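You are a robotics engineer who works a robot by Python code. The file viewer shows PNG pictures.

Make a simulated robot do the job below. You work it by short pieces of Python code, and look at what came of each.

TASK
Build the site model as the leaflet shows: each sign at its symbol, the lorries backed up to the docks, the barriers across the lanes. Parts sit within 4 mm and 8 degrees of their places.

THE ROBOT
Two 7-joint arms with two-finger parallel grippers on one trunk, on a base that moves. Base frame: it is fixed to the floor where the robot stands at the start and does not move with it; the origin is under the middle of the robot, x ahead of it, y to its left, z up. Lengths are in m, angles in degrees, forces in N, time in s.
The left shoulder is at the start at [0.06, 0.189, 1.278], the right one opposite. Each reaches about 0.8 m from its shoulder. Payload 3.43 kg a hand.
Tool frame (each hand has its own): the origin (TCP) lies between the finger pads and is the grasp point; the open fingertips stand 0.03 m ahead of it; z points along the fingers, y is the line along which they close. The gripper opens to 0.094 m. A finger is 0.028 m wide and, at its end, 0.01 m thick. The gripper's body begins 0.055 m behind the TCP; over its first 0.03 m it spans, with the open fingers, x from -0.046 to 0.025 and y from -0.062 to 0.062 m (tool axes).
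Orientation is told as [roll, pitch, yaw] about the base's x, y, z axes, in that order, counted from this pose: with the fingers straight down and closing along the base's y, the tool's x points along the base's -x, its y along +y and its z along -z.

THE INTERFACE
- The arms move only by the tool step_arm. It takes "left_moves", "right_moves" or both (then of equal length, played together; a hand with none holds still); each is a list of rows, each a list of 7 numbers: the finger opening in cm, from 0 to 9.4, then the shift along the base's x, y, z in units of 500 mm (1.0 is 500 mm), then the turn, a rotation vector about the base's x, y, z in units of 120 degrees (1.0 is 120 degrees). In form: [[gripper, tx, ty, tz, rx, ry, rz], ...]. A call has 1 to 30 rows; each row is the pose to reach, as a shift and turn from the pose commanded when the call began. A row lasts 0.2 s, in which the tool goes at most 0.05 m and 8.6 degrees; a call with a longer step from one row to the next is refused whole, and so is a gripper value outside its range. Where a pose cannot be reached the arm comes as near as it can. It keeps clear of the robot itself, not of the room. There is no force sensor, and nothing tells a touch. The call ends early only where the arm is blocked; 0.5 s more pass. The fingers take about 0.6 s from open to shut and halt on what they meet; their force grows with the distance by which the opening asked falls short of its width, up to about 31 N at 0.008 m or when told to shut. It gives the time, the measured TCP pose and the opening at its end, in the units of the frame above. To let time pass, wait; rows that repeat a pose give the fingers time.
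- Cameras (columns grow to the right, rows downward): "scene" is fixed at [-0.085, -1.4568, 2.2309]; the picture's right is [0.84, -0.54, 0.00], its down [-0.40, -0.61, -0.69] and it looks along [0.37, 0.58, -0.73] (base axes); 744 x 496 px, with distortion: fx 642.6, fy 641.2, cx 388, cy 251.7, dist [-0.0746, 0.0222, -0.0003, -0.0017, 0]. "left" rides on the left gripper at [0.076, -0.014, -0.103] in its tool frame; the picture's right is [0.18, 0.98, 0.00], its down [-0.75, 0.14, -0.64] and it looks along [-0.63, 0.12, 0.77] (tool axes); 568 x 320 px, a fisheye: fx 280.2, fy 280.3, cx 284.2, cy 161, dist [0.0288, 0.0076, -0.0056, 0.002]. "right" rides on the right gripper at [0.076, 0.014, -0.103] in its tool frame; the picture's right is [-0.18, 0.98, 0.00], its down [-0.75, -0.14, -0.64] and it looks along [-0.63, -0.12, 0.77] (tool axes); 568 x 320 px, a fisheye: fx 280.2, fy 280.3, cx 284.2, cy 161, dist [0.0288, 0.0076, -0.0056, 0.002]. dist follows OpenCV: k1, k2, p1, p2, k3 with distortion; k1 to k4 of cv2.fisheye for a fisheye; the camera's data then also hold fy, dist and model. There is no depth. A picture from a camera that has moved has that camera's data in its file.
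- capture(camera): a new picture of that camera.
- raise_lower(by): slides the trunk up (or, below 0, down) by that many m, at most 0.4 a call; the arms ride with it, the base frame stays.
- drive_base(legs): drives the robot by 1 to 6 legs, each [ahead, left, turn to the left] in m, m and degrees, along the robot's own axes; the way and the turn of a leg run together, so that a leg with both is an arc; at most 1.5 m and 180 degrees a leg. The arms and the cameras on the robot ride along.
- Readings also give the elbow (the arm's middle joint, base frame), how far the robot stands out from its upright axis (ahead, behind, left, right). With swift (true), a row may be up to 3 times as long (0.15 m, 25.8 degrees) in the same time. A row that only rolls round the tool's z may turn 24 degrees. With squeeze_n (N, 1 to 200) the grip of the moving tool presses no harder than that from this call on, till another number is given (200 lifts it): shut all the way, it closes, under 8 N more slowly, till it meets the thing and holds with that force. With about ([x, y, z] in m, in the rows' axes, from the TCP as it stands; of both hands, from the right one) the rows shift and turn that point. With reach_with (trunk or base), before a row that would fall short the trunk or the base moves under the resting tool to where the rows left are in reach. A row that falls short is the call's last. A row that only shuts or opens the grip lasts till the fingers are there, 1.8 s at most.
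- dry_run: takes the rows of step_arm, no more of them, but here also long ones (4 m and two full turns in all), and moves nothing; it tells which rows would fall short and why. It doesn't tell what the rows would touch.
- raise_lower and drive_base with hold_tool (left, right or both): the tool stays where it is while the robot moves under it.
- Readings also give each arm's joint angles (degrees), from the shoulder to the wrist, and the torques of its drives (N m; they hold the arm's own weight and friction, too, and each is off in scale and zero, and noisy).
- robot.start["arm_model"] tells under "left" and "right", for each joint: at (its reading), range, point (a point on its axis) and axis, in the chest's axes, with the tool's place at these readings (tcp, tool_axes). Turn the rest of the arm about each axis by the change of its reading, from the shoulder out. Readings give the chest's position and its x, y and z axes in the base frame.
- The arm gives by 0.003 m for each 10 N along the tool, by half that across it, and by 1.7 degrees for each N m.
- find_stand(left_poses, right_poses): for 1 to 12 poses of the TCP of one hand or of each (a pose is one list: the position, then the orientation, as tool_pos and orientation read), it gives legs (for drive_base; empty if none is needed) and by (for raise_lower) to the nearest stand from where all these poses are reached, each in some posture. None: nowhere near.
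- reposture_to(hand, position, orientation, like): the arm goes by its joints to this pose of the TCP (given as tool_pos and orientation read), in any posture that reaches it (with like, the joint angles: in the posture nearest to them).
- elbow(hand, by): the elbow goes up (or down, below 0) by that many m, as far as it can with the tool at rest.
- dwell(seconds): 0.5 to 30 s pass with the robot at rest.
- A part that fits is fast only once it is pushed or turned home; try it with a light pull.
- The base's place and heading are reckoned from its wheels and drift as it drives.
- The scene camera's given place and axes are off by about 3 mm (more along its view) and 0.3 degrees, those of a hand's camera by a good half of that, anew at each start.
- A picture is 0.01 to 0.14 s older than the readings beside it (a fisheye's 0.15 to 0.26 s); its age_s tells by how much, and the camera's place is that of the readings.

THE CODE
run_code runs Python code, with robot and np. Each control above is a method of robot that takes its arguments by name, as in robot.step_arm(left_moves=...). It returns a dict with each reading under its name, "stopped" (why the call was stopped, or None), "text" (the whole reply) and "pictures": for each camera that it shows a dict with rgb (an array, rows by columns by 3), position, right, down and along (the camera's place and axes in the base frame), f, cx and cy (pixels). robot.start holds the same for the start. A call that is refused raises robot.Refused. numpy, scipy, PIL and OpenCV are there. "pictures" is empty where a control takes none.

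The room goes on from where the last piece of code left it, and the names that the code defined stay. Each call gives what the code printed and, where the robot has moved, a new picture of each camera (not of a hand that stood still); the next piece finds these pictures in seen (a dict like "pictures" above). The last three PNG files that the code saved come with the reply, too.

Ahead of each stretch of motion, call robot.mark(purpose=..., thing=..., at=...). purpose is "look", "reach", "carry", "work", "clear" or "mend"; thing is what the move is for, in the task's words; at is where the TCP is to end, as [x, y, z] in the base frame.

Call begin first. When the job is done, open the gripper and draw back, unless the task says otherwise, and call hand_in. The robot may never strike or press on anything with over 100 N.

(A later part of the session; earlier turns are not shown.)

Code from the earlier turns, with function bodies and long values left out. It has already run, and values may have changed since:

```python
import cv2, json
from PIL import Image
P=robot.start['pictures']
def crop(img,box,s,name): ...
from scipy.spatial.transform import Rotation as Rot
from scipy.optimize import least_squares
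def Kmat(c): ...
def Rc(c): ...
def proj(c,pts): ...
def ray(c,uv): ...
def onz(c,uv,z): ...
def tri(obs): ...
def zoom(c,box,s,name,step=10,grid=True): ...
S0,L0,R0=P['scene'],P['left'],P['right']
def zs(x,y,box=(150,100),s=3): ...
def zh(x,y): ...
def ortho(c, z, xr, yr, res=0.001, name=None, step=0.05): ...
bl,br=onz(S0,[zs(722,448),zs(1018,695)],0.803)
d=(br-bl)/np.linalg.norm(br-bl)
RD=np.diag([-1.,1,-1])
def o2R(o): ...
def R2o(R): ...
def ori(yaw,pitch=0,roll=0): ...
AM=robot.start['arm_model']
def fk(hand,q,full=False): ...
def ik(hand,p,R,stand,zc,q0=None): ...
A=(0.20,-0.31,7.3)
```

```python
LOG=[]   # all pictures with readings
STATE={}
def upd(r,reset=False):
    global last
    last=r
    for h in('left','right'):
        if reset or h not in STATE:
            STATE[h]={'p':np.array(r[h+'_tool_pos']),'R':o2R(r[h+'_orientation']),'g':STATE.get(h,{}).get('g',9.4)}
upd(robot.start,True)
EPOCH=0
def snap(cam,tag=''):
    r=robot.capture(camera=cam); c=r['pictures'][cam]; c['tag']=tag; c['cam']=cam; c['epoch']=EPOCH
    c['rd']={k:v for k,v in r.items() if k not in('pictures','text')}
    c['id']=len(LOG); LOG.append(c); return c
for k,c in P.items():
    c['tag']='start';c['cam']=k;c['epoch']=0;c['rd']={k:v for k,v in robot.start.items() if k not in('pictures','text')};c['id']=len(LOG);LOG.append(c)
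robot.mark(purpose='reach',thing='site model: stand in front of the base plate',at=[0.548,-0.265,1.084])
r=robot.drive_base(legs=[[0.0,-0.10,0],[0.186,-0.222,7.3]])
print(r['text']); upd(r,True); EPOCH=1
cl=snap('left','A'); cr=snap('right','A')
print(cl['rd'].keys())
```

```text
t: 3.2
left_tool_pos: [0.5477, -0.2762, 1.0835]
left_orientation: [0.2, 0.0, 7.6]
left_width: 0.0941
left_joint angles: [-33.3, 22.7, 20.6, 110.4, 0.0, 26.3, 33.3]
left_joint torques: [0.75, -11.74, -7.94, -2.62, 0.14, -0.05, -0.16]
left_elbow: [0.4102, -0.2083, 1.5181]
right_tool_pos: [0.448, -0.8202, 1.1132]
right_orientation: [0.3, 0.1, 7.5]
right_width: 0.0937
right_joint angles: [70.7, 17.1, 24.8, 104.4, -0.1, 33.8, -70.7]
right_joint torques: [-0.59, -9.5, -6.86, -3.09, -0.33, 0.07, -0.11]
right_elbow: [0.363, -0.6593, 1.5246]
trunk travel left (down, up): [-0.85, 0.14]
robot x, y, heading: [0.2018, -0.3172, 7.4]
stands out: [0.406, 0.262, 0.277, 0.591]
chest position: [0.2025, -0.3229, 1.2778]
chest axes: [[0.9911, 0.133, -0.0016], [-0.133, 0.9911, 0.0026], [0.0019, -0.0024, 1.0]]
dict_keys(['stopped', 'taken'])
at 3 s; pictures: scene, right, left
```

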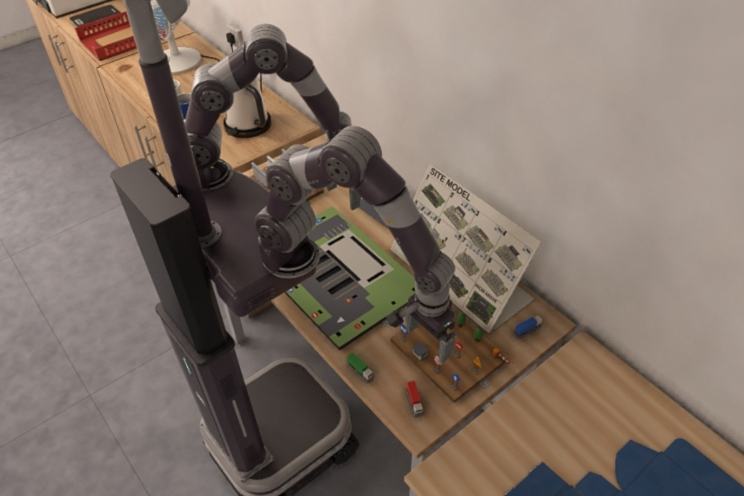

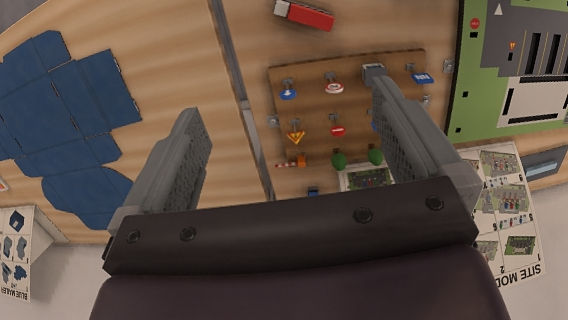

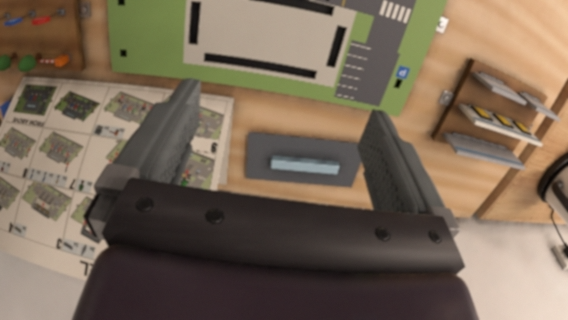

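```python
from scipy.spatial.transform import Slerp
CAMT={'left':(np.array([0.076,-0.014,-0.103]),),'right':(np.array([0.076,0.014,-0.103]),)}
# hand camera pose in tool frame, from the start data
HE0={}
for h in('left','right'):
    Rt=o2R(robot.start[h+'_orientation']); pt=np.array(robot.start[h+'_tool_pos']); c=P[h]
    HE0[h]=(Rt.T@(c['position']-pt), Rc(c)@Rt); print(h,HE0[h])
def W(p=None,R=None,g=None,v=0.045,r=0.03,w=7.5): return dict(p=None if p is None else np.array(p,float),R=R,g=g,v=v,r=r,w=w)
def plan(hand,wps,acc=0.02):
    s=STATE[hand]; Ps=[s['p']];Rs=[s['R']];Gs=[s['g']]
    for w in wps:
        Ps.append(Ps[-1] if w['p'] is None else w['p']); Rs.append(Rs[-1] if w['R'] is None else w['R']); Gs.append(Gs[-1] if w['g'] is None else w['g'])
    n=len(wps); Ps=np.array(Ps); N=200
    u=np.linspace(0,n,n*N+1)
    pos=np.array([np.interp(u,np.arange(n+1),Ps[:,k]) for k in range(3)]).T
    L=np.linalg.norm(np.diff(Ps,axis=0),axis=1)
    for i in range(1,n):   # round the corners
        r=min(wps[i-1]['r'],0.5*L[i-1],0.5*L[i])
        if r<1e-4: continue
        a=r/L[i-1]; b=r/L[i]; A_=Ps[i]+(Ps[i-1]-Ps[i])*a; B_=Ps[i]+(Ps[i+1]-Ps[i])*b
        m=(u>=i-a)&(u<=i+b); t=np.where(u[m]<=i,0.5*(u[m]-(i-a))/a,0.5+0.5*(u[m]-i)/b)[:,None]
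        pos[m]=(1-t)**2*A_+2*t*(1-t)*Ps[i]+t**2*B_
    sl=Slerp(np.arange(n+1),Rot.from_matrix(Rs)); rot=sl(u)
    seg=np.minimum((u[1:]-1e-9).astype(int),n-1)
    dp=np.linalg.norm(np.diff(pos,axis=0),axis=1); da=np.degrees((rot[1:]*rot[:-1].inv()).magnitude())
    g=np.interp(u,np.arange(n+1),Gs)
    ds=np.maximum(np.maximum(dp,da*0.045/np.array([wps[k]['w'] for k in seg])),np.abs(np.diff(g))*0.045/3.0)+1e-9
    vm=np.array([wps[k]['v'] for k in seg])*ds/np.maximum(dp,1e-12); vm=np.minimum(vm,0.045)
    v=vm.copy(); pv=0.008
    for i in range(len(v)): v[i]=min(v[i],np.sqrt(pv**2+2*acc*ds[i])); pv=v[i]
    pv=0.004
    for i in range(len(v)-1,-1,-1): v[i]=min(v[i],np.sqrt(pv**2+2*acc*ds[i])); pv=v[i]
    T=np.r_[0,np.cumsum(ds/v)]; k=max(1,int(np.ceil(T[-1]-1e-6)))
    uu=np.interp(np.arange(1,k+1)*T[-1]/k,T,u); uu[-1]=n
    return [(np.array([np.interp(x,u,pos[:,j]) for j in range(3)]),sl(x).as_matrix(),float(np.interp(x,u,g))) for x in uu]
def rows_of(hand,tr):
    s=STATE[hand]
    return [[round(min(9.4,max(0,g)),3)]+list(map(float,(p-s['p'])/0.5))+list(map(float,np.degrees(Rot.from_matrix(R@s['R'].T).as_rotvec())/120)) for p,R,g in tr]
def show(r,hands=('left','right')):
    for h in hands:
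        e=(np.array(r[h+'_tool_pos'])-STATE[h]['p'])*1000
        ea=np.degrees(Rot.from_matrix(o2R(r[h+'_orientation'])@STATE[h]['R'].T).as_rotvec())
        print(h,'pos',r[h+'_tool_pos'],'ori',r[h+'_orientation'],'w',r[h+'_width'],'err mm',np.round(e,1),'deg',np.round(ea,1),'q',r[h+'_joint angles'],'tq',r[h+'_joint torques'])
    print('t',r['t'],'stopped',r['stopped'],'chest',r['chest position'])
def go(left=None,right=None,dry=False,quiet=False,**kw):
    trs={h:plan(h,w) for h,w in(('left',left),('right',right)) if w}
    n=max(len(t) for t in trs.values())
    for h in trs: trs[h]+=[trs[h][-1]]*(n-len(trs[h]))
    if dry:
        k=int(np.ceil(n/30)); idx=list(range(n-1,-1,-k))[::-1]
        r=robot.dry_run(**{h+'_moves':rows_of(h,[t[i] for i in idx]) for h,t in trs.items()}); print(n,'rows:',r['text']); return r
    for i in range(0,n,30):
        r=robot.step_arm(**{h+'_moves':rows_of(h,t[i:i+30]) for h,t in trs.items()},**kw)
        for h,t in trs.items():
            p,R,g=t[i:i+30][-1]; STATE[h]={'p':p,'R':R,'g':g}
        upd(r)
        if r['stopped']:
            print(r['text']); show(r,trs); 
            for h in trs: STATE[h].update(p=np.array(r[h+'_tool_pos']),R=o2R(r[h+'_orientation']))
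            raise RuntimeError('stopped: '+str(r['stopped']))
    if not quiet: show(r,trs)
    return r
def snap(cam,tag=''):
    r=robot.capture(camera=cam); c=r['pictures'][cam]; c['tag']=tag; c['cam']=cam; c['epoch']=EPOCH
    c['rd']={k:v for k,v in last.items() if k not in('pictures','text')}
    c['id']=len(LOG); LOG.append(c); return c
for c in (cl,cr): c['rd']={k:v for k,v in last.items() if k not in('pictures','text')}
LB=np.array([0.6622,-0.3179,0.803]); LX=np.array([0.1368,-0.9906,0]); LU=np.array([0.147,0.0203,0.254]); LU/=np.linalg.norm(LU); LN=np.cross(LX,LU)
print(LN)
def leafpose(a,b,d,pitch=-34,yaw=7.9):
    R=ori(yaw,pitch)@Rot.from_euler('z',-10.6,degrees=True).as_matrix()
    Q=LB+a*LX+b*LU; t,Rk=HE0['right']
    v=(ray(dict(R0,position=np.zeros(3),right=Rk[0],down=Rk[1],along=Rk[2]),(284,90))[0]); v=R@v
    camp=Q-v*d
    return camp-R@t,R
p1,R1=leafpose(0.225,0.215,0.21); print(p1,R2o(R1),HE0['right'][1]@R1.T, 'tip gap',(p1+R1[:,2]*0.03-LB)@LN)
go(left=[W((0.50,0.10,1.02),ori(-82.7),g=3.0)],right=[W(p1,R1,g=0.0)],dry=True)
```

```text
left (array([ 0.0769, -0.0136, -0.1027]), array([[ 0.183 ,  0.9831,  0.0003],
       [-0.7537,  0.1405, -0.642 ],
       [-0.6312,  0.1173,  0.7667]]))
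right (array([ 0.077 ,  0.0155, -0.1046]), array([[-0.1846,  0.9828,  0.0015],
       [-0.7552, -0.1409, -0.6402],
       [-0.629 , -0.1193,  0.7682]]))
[-0.8553 -0.1181  0.5045]
[ 0.744  -0.5344  1.053 ] [ -7.0729 -33.343   20.6206] [[-0.1361  0.9907 -0.0009]
 [ 0.2761  0.0388  0.9603]
 [ 0.9514  0.1305 -0.2788]] tip gap 0.05467564585473806
14 rows: every row is in reach
at 3 s; pictures: scene
```

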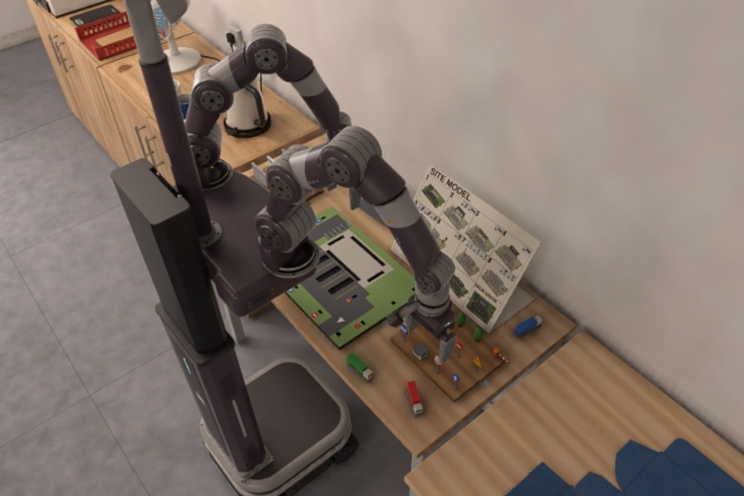

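```python
robot.mark(purpose='look',thing='leaflet',at=list(map(float,p1)))
go(left=[W((0.50,0.10,1.02),ori(-82.7),g=3.0)],right=[W(p1,R1,g=0.0)])
c1=snap('right','leaf1'); cw=snap('left','rack')
def he_of(c):
    h=c['cam'];Rt=o2R(c['rd'][h+'_orientation']); pt=np.array(c['rd'][h+'_tool_pos'])
    return Rt.T@(c['position']-pt), np.degrees(Rot.from_matrix((Rc(c)@Rt).T@HE0[h][1]).as_rotvec())
for c in LOG:
    if c['cam']!='scene': print(c['cam'],he_of(c))
def up(c,s,name,box=None):
    im=c['rgb'] if box is None else c['rgb'][box[1]:box[3],box[0]:box[2]]
    Image.fromarray(cv2.resize(np.ascontiguousarray(im[::-1,::-1]),None,fx=s,fy=s,interpolation=cv2.INTER_CUBIC)).save(name)
up(c1,3,'a.png',(0,0,568,220)); zoom(cw,(0,0,568,240),3,'b.png',50)
```

```text
left pos [0.4965, 0.1004, 1.0245] ori [-0.2, -0.2, -82.7] w 0.0297 err mm [-3.5  0.4  4.5] deg [-0.2  0.2 -0. ] q [32.9, 30.1, 25.6, 106.6, 0.0, 17.8, -123.4] tq [0.17, -11.95, -7.99, -2.44, 0.07, 0.09, -0.07]
right pos [0.746, -0.5314, 1.0546] ori [-7.2, -33.5, 20.8] w 0.0 err mm [2.  3.  1.6] deg [-0.  -0.2  0.1] q [15.8, 1.2, 79.8, 64.0, 79.7, 9.1, -103.6] tq [0.1, -8.42, -8.98, -3.81, -0.21, 0.21, -0.12]
t 7.3 stopped None chest [0.2018, -0.3179, 1.278]
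right (array([ 0.077 ,  0.0155, -0.1046]), array([0., 0., 0.]))
left (array([ 0.0769, -0.0136, -0.1027]), array([0., 0., 0.]))
left (array([ 0.0754, -0.0139, -0.1026]), array([ 0.005 ,  0.0959, -0.0757]))
right (array([ 0.0764,  0.0143, -0.1021]), array([ 0.0764, -0.0901, -0.2316]))
right (array([ 0.0751,  0.0144, -0.1044]), array([ 0.0221, -0.1031, -0.0091]))
left (array([ 0.0761, -0.0118, -0.1012]), array([-0.0101,  0.1558,  0.0071]))
at 7 s; pictures: scene, right, left, a.png, b.png
```

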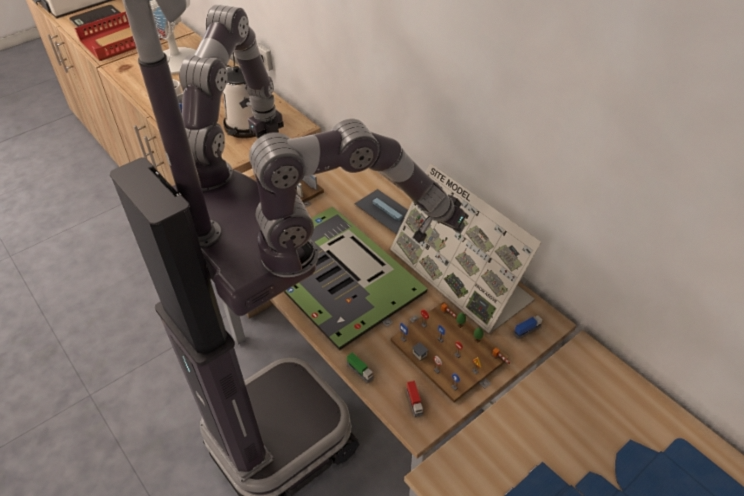

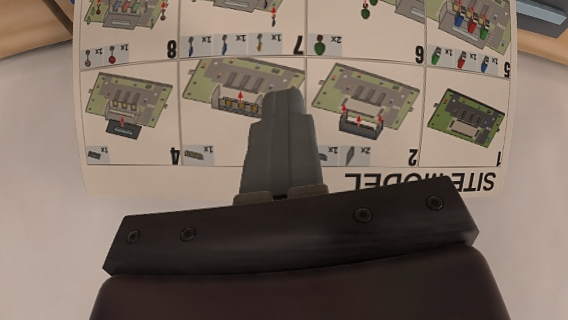

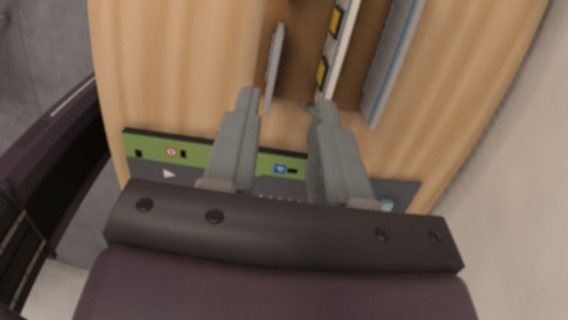

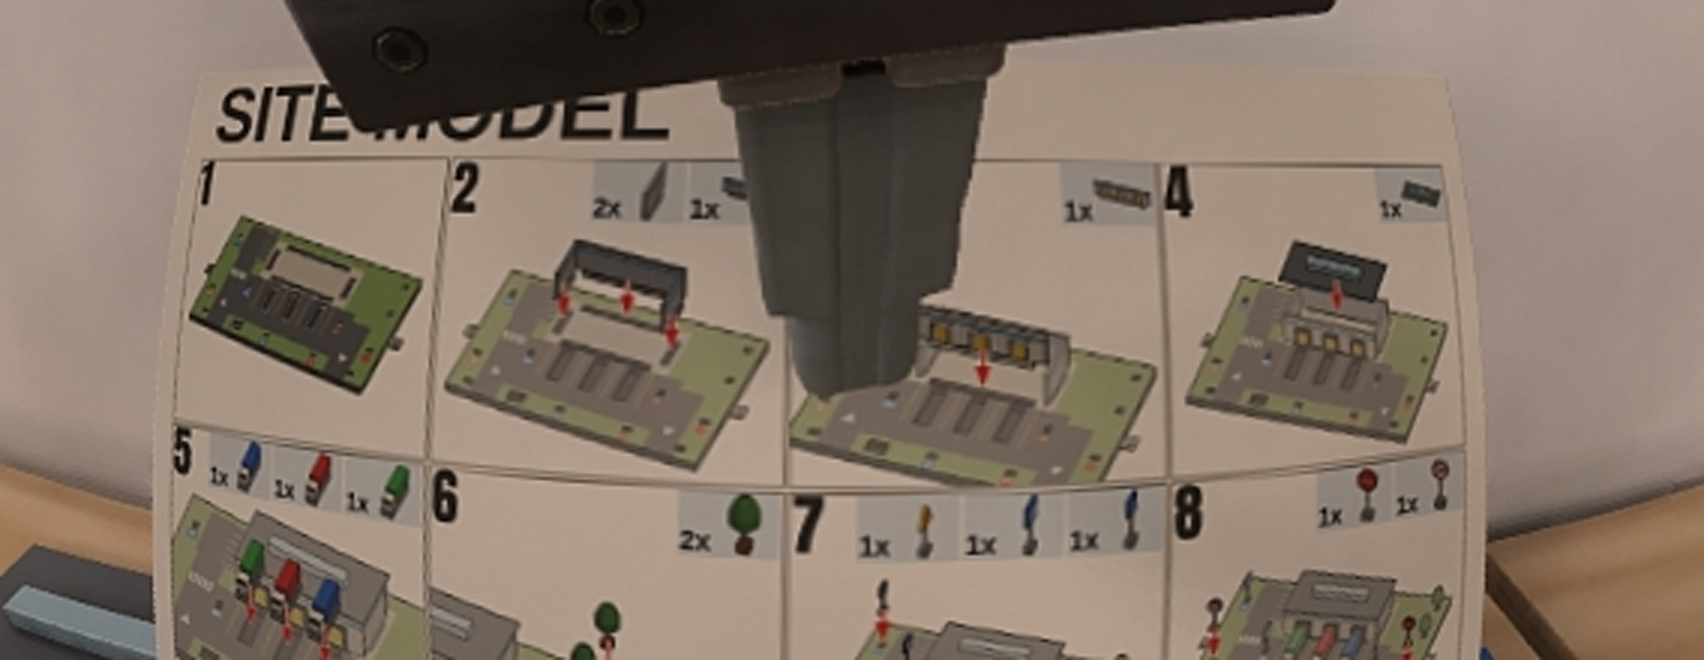

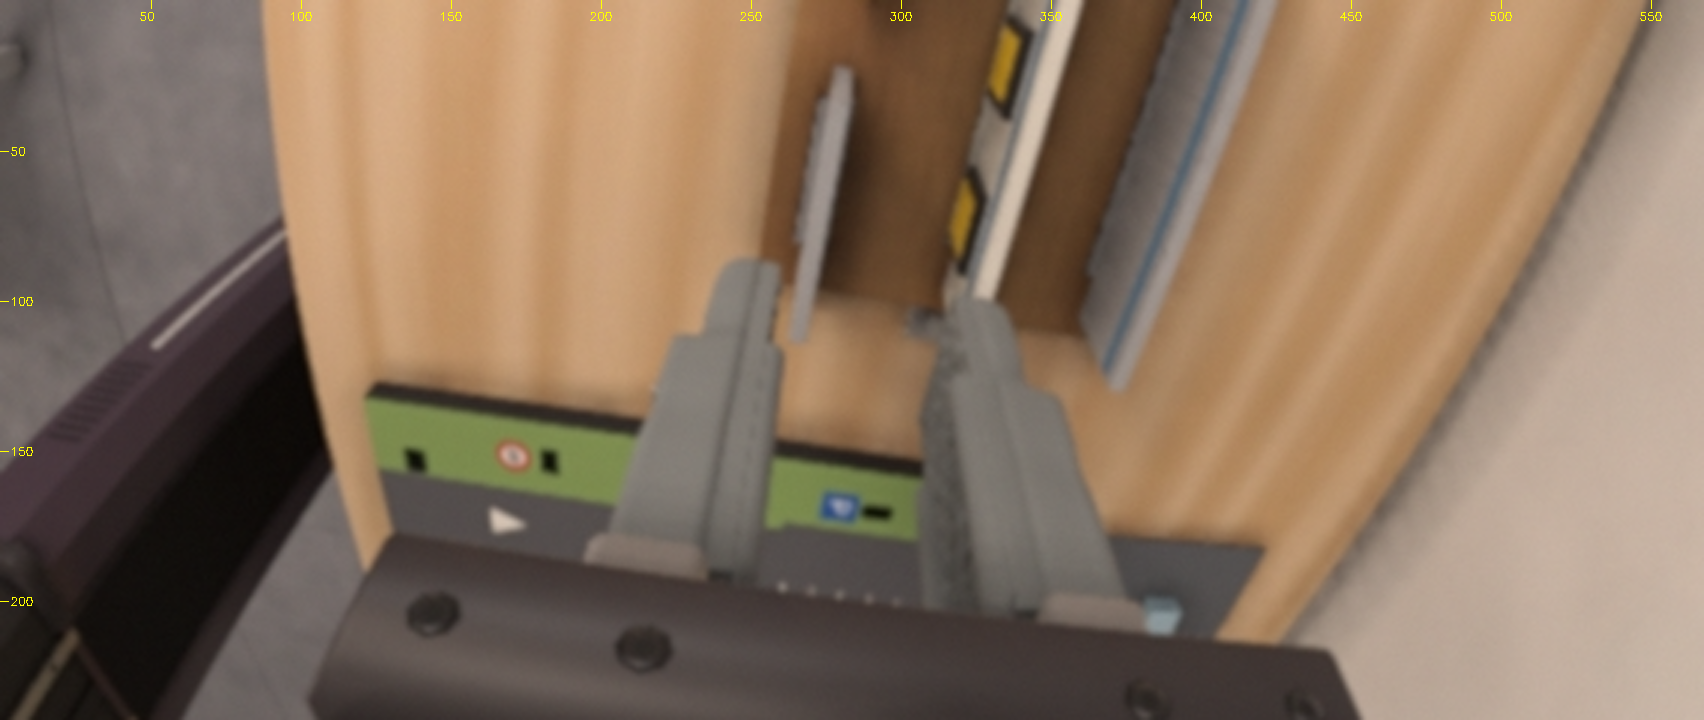

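```python
def rect(c,name=None,ar=(-0.01,0.425),br_=(-0.01,0.305),res=0.0003):
    a=np.arange(ar[0],ar[1],res); b=np.arange(br_[1],br_[0],-res)
    A_,B_=np.meshgrid(a,b); pts=LB+A_.reshape(-1,1)*LX+B_.reshape(-1,1)*LU
    uv=proj(c,pts).astype(np.float32)
    im=cv2.remap(c['rgb'],uv[:,0].reshape(A_.shape),uv[:,1].reshape(A_.shape),cv2.INTER_LANCZOS4)
    im=np.clip(im.astype(float)*1.35,0,255).astype(np.uint8)
    if name: Image.fromarray(im).save(name)
    return im
# check the leaflet's plane: top corners in this picture against the scene picture
def unup(x,y,s=3,box=(0,0,568,220)): return (box[2]-1-((x+0.5)/s-0.5), box[3]-1-((y+0.5)/s-0.5))
for uv,sv in ((unup(203,73),zs(840,191)),(unup(1448,78),zs(1172,427))):
    p,e=tri([(c1,uv),(S0,sv)]); print(p,e,(p-LB)@LN)
p2,R2=leafpose(0.175,0.115,0.19); print(p2,(p2+R2[:,2]*0.03-LB)@LN)
robot.mark(purpose='look',thing='leaflet',at=list(map(float,p2)))
go(right=[W(p2,R2)])
c2=snap('right','leaf2'); rect(c2,'a.png',br_=(0.03,0.2),res=0.00025)
```

```text
[ 0.8056 -0.3135  1.0697] [array([ 5.8, -0.8]), array([2. , 0.2])] 0.01135139081481582
[ 0.8669 -0.7072  1.0622] [array([-4.2, -6. ]), array([ 0.2, -2.7])] 0.0016657982927265334
[ 0.7042 -0.4894  0.9565] 0.03467609392837404
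right pos [0.7043, -0.4886, 0.9577] ori [-7.2, -33.2, 20.7] w 0.0 err mm [0.1 0.8 1.2] deg [-0.1  0.1  0. ] q [8.9, 7.2, 96.5, 53.1, 153.8, 11.5, -172.5] tq [0.06, -8.53, -7.84, -2.99, -0.27, 0.91, -0.07]
t 8.8 stopped None chest [0.202, -0.3176, 1.278]
at 9 s; pictures: scene, right, a.png
```

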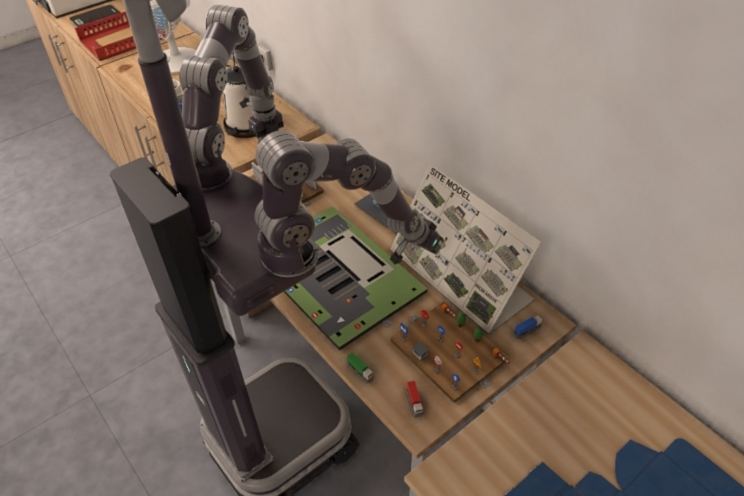

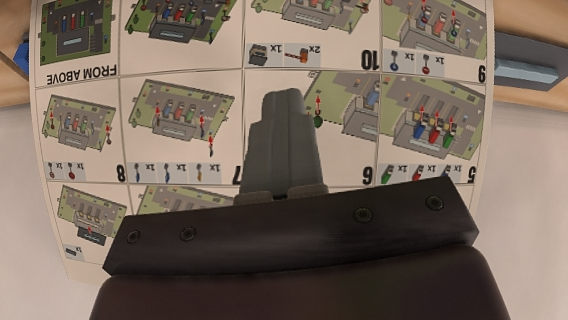

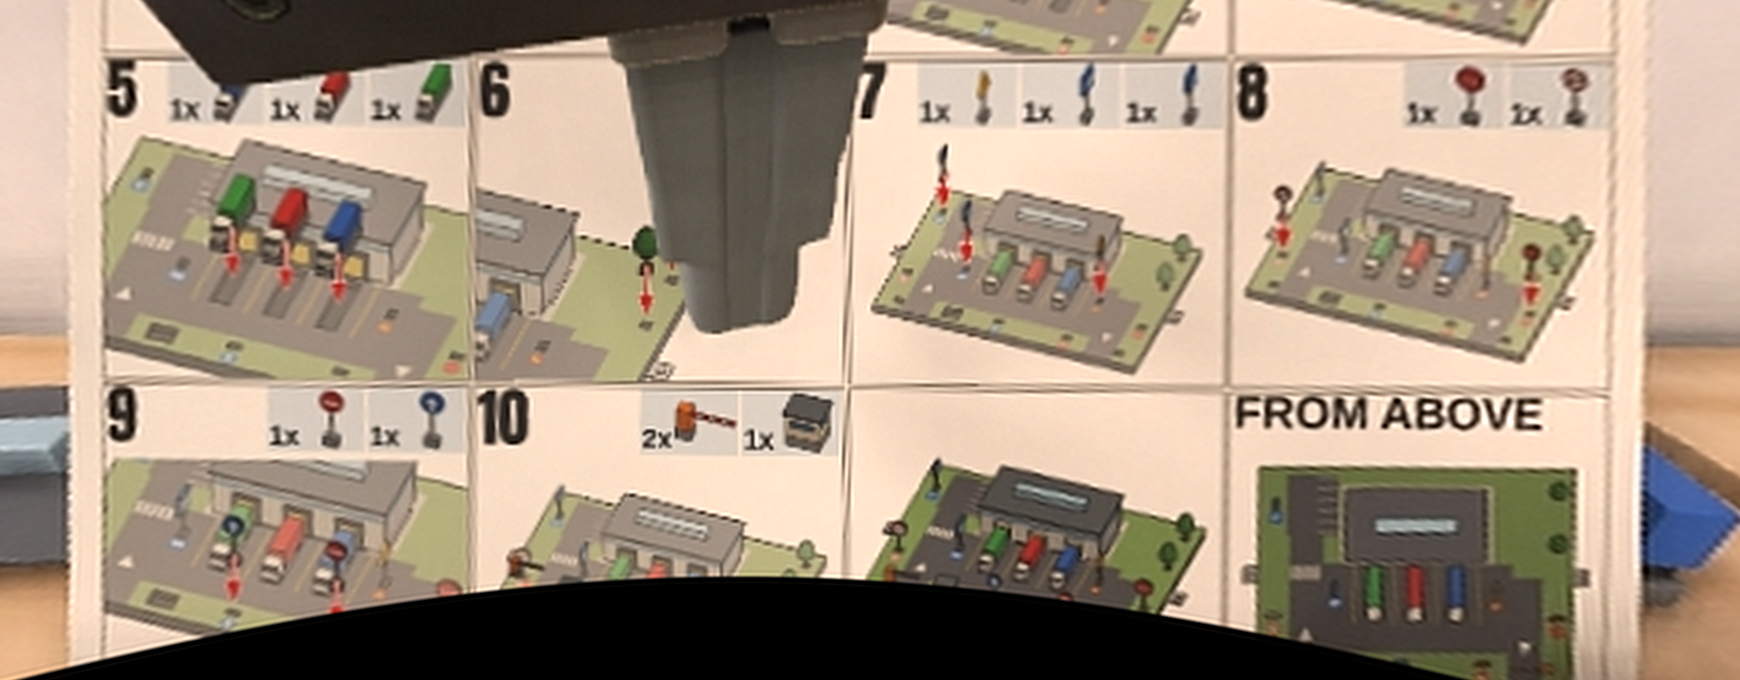

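```python
p3,R3=leafpose(0.235,0.075,0.185,pitch=-20); print(p3,(p3+R3[:,2]*0.03-LB)@LN, p3+R3[:,2]*0.03)
go(right=[W(p3,R3)],dry=True)
robot.mark(purpose='look',thing='leaflet',at=list(map(float,p3)))
go(right=[W(p3,R3,w=3)])
c3=snap('right','leaf3'); rect(c3,'a.png',br_=(0.0,0.19),ar=(0,0.215),res=0.00015); rect(c3,'b.png',br_=(0.0,0.19),ar=(0.2,0.415),res=0.00015);
```

```text
[ 0.7101 -0.5492  0.9264] 0.02549863011659452 [ 0.7203 -0.5477  0.8982]
4 rows: every row is in reach
right pos [0.7084, -0.5478, 0.9264] ori [-4.0, -19.5, 19.3] w 0.0 err mm [-1.7  1.4 -0. ] deg [-0.2  0.1  0.1] q [17.2, 35.5, 55.3, 73.1, 116.5, 6.5, -143.7] tq [-0.22, -11.79, -6.64, -2.82, -0.13, 0.33, -0.21]
t 10.7 stopped None chest [0.2022, -0.318, 1.2785]
at 11 s; pictures: scene, right, a.png, b.png
```

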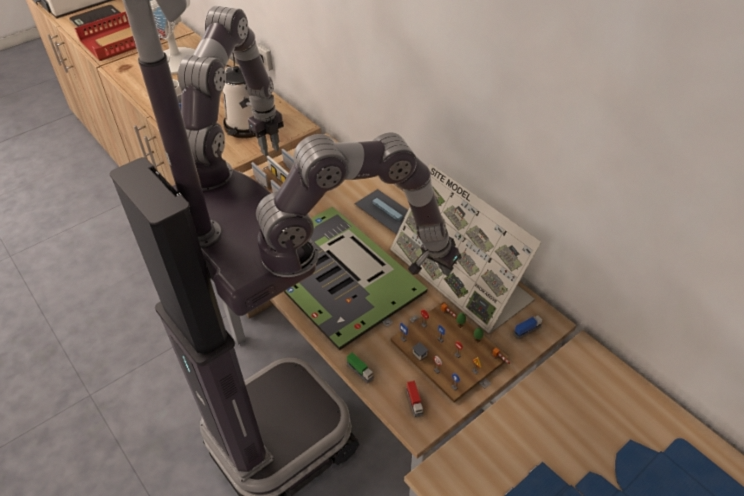

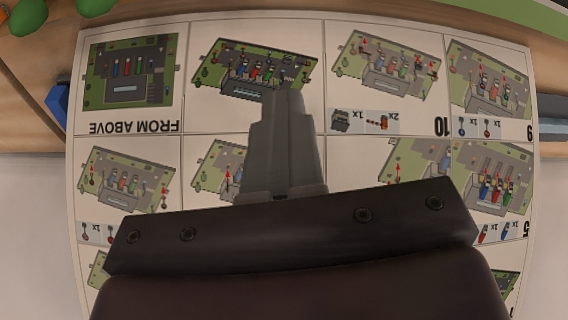

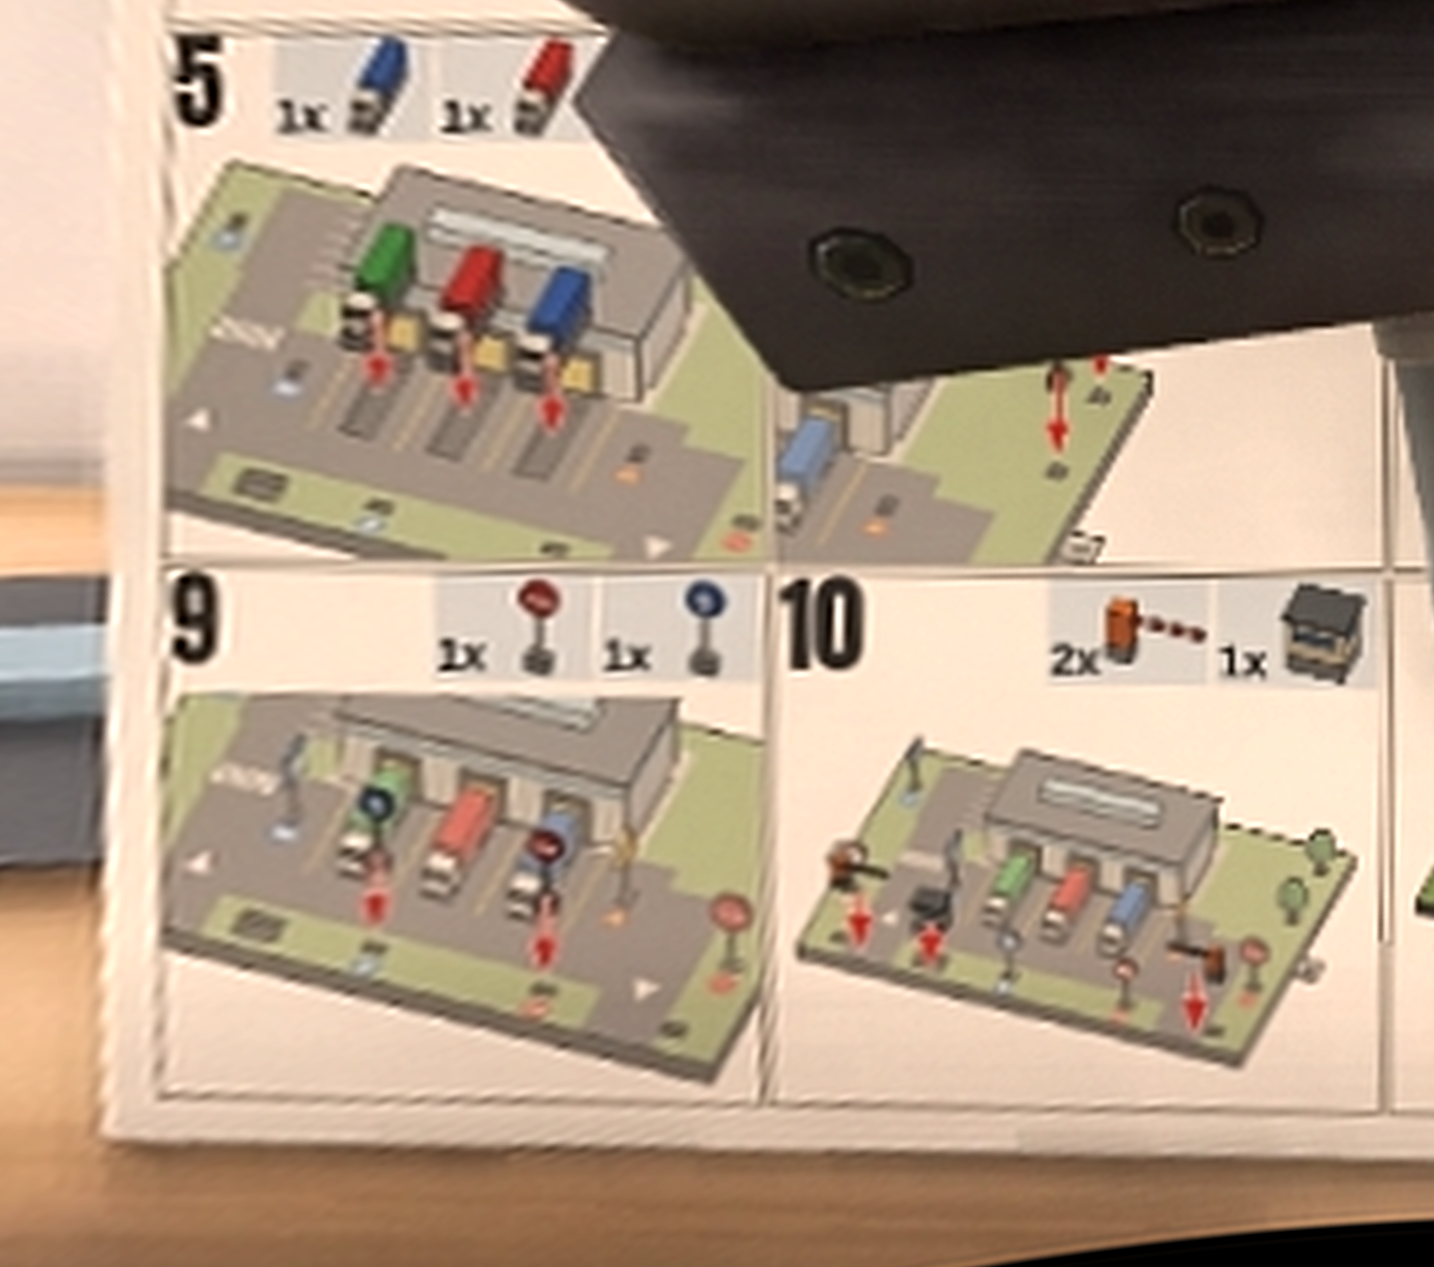

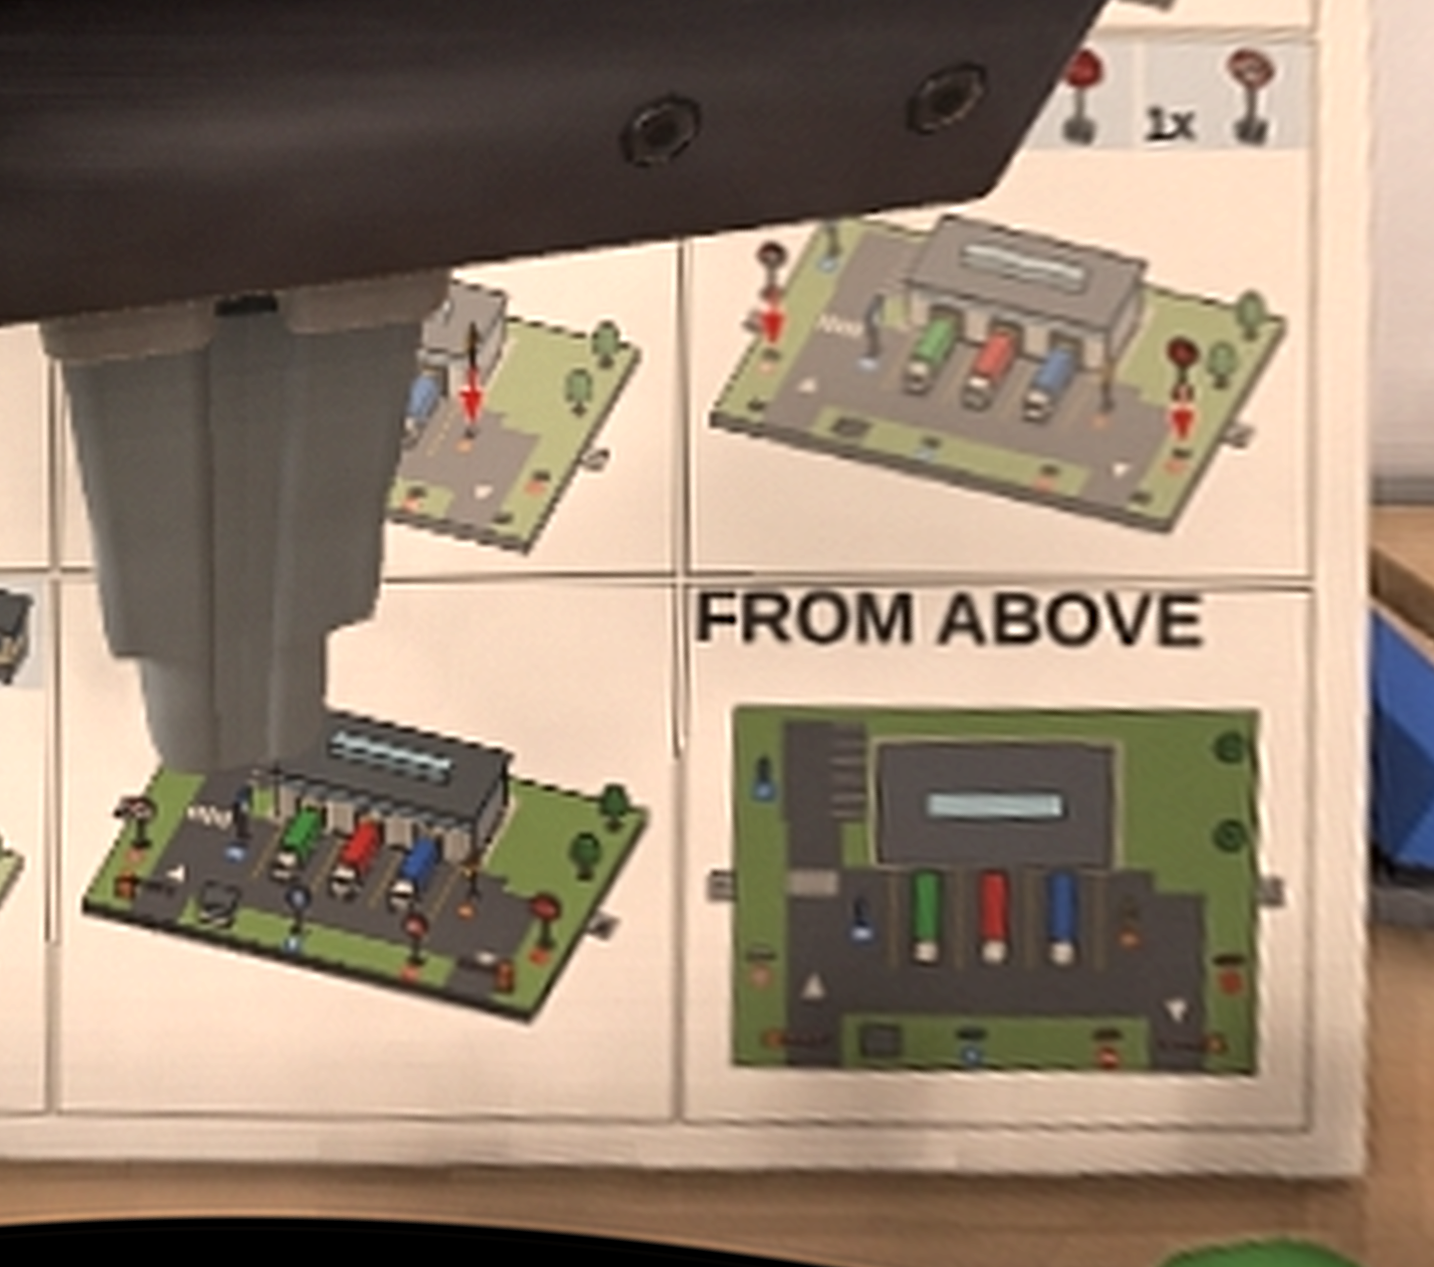

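```python
def vcam(h,p,R):
    t,Rk=HE0[h]; M=Rk@R.T
    return dict(P[h],position=np.array(p)+R@t,right=M[0],down=M[1],along=M[2])
pp=np.array([0.50,-0.585,0.95]); Rp=ori(20)
print(proj(vcam('right',pp,Rp),[(0.535,-0.2,0.81),(0.56,-0.393,0.81),(0.595,-0.29,0.81),(0.503,-0.303,0.81),(0.585,-0.21,0.83),(0.605,-0.37,0.83)]))
wp=[W((0.62,-0.565,0.97),ori(20,-2),g=1.5,w=4),W(pp,Rp,g=3.0)]
go(right=wp,dry=True)
robot.mark(purpose='clear',thing='leaflet',at=list(map(float,pp)))
go(right=wp)
c4=snap('right','park'); zoom(c4,(284,0,568,240),5,'a.png',20)
```

```text
[[541.0625 146.373 ]
 [437.7775 138.1599]
 [482.3611 170.2806]
 [511.1954 113.079 ]
 [526.2539 180.1886]
 [441.8975 179.8155]]
9 rows: every row is in reach
right pos [0.4986, -0.5822, 0.9526] ori [-0.3, 0.0, 20.0] w 0.0301 err mm [-1.4  2.8  2.6] deg [-0.3 -0.1 -0. ] q [29.0, 11.8, 67.1, 101.3, 32.2, -0.5, -73.5] tq [-0.13, -6.4, -5.61, -0.57, -0.25, 0.15, -0.2]
t 14.4 stopped None chest [0.2, -0.3189, 1.2776]
at 14 s; pictures: scene, right, a.png
```

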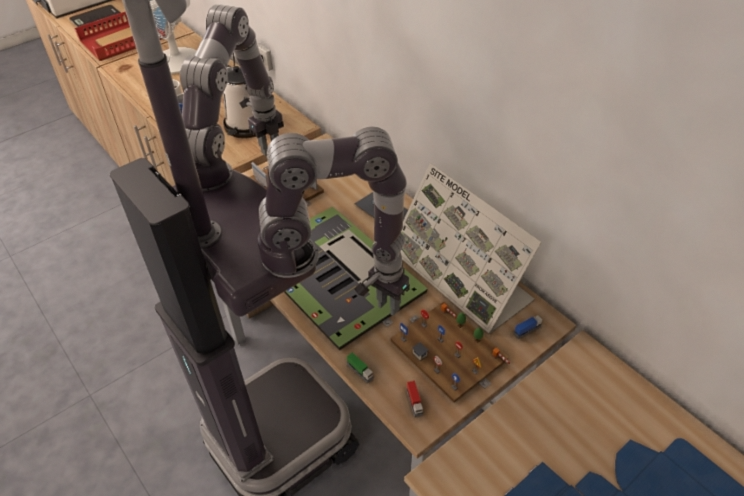

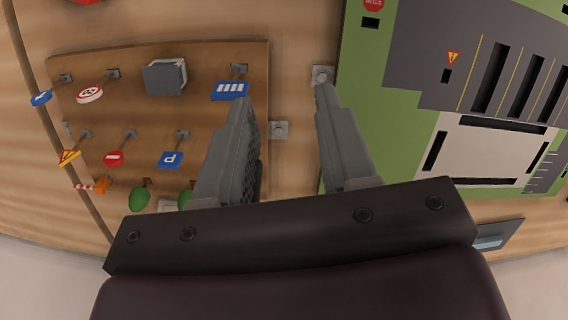

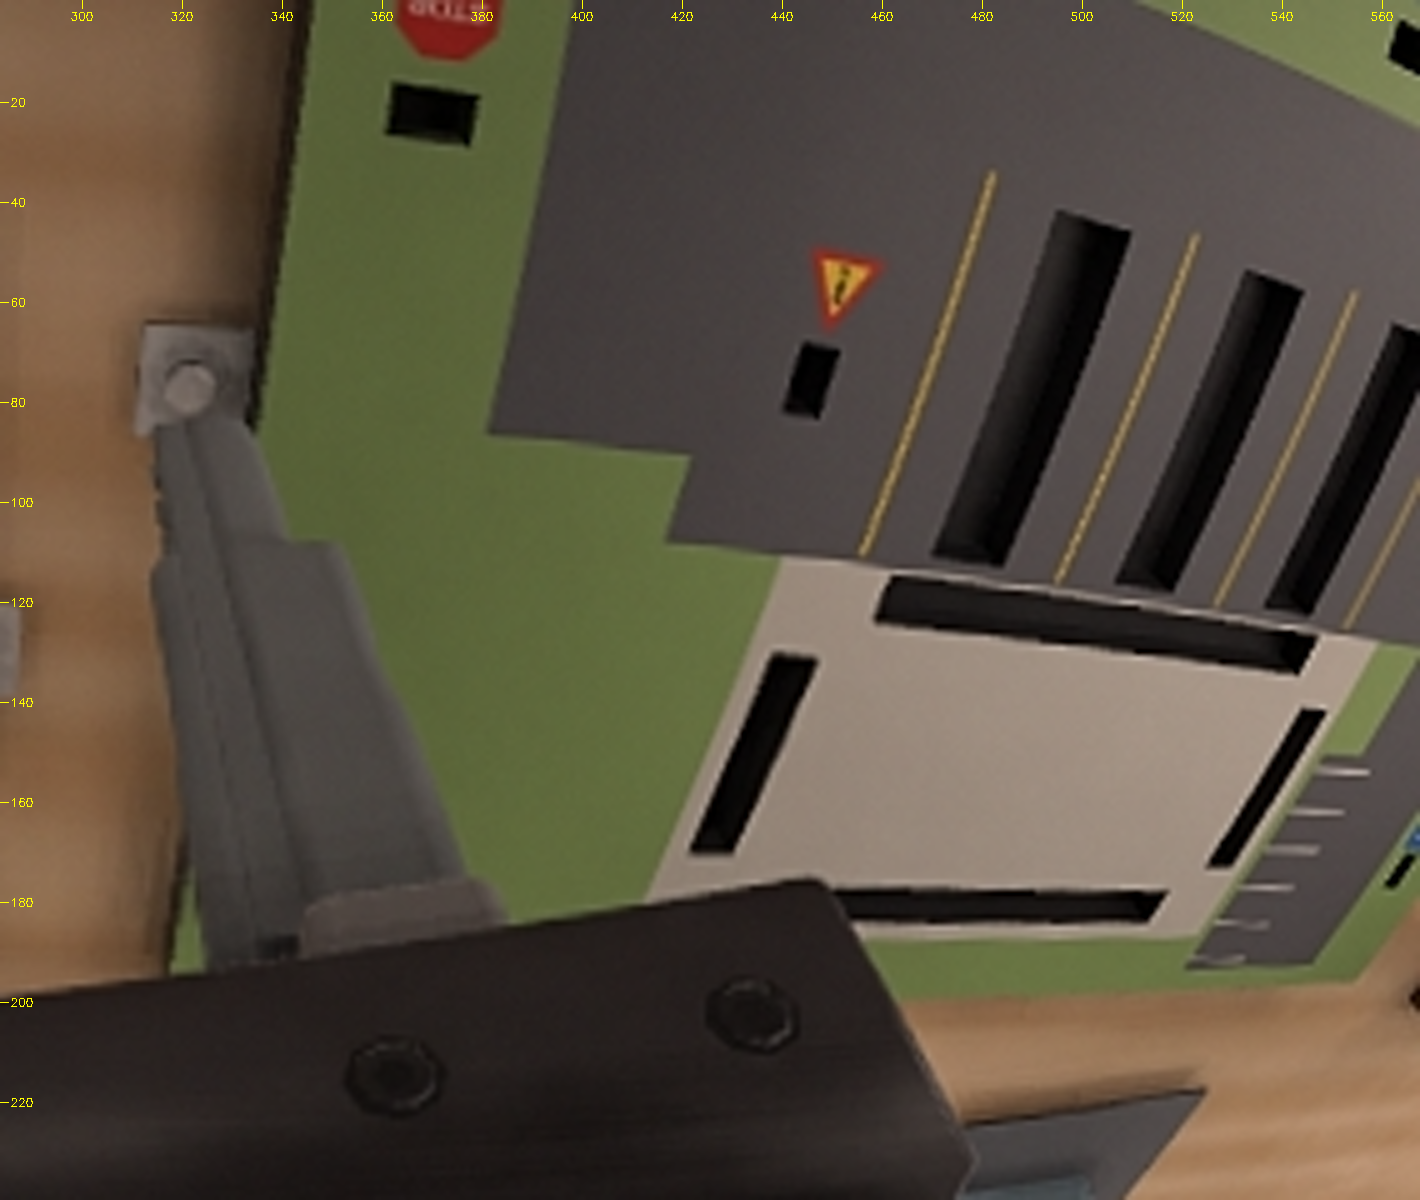

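```python
# plate frame: u away from the robot, v to the left
PL=dict(o=np.array([0.475,-0.307]),th=7.3,z=0.81)
def p2w(uvz,pl=None):
    pl=pl or PL; a=np.atleast_2d(np.array(uvz,float)); t=np.radians(pl['th']); c_,s_=np.cos(t),np.sin(t)
    z=a[:,2] if a.shape[1]>2 else np.zeros(len(a))
    return np.c_[pl['o'][0]+c_*a[:,0]-s_*a[:,1],pl['o'][1]+s_*a[:,0]+c_*a[:,1],pl['z']+z]
def w2p(xyz,pl=None):
    pl=pl or PL; a=np.atleast_2d(np.array(xyz,float)); t=np.radians(pl['th']); c_,s_=np.cos(t),np.sin(t)
    d=a[:,:2]-pl['o']; return np.c_[c_*d[:,0]+s_*d[:,1],-s_*d[:,0]+c_*d[:,1],a[:,2]-pl['z']]
def portho(c,ur,vr,h=0.0,res=0.0005,name=None,step=0.02,pl=None,gain=1.0):
    us=np.arange(ur[1],ur[0]-1e-9,-res); vs=np.arange(vr[1],vr[0]-1e-9,-res)
    U,V=np.meshgrid(us,vs,indexing='ij')
    uv=proj(c,p2w(np.c_[U.ravel(),V.ravel(),np.full(U.size,h)],pl)).astype(np.float32)
    im=cv2.remap(c['rgb'],uv[:,0].reshape(U.shape),uv[:,1].reshape(U.shape),cv2.INTER_CUBIC)
    if gain!=1: im=(255*np.clip(im/255.*gain,0,1)).astype(np.uint8)
    if name is not None:
        im=im.copy()
        for x in np.arange(np.ceil(ur[0]/step)*step,ur[1],step):
            r=int(round((ur[1]-x)/res)); cv2.line(im,(0,r),(8,r),(255,255,0),1); cv2.putText(im,'%d'%round(x*1000),(10,r+4),0,0.38,(255,255,0),1)
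        for y in np.arange(np.ceil(vr[0]/step)*step,vr[1],step):
            r=int(round((vr[1]-y)/res)); cv2.line(im,(r,0),(r,8),(255,255,0),1); cv2.putText(im,'%d'%round(y*1000),(r-12,20),0,0.38,(255,255,0),1)
        if name: Image.fromarray(im).save(name)
    return im
ims=[portho(c,(-0.18,0.18),(-0.25,0.25),res=0.0006,name='') for c in (S0,R0,L0,cl,cr,cw,c4)]
Image.fromarray(np.vstack([np.hstack(ims[0:2]),np.hstack(ims[2:4])])).save('a.png')
Image.fromarray(np.vstack([np.hstack(ims[4:6]),np.hstack([ims[6],ims[6]*0])])).save('b.png')
```

```text
at 14 s; pictures: a.png, b.png
```

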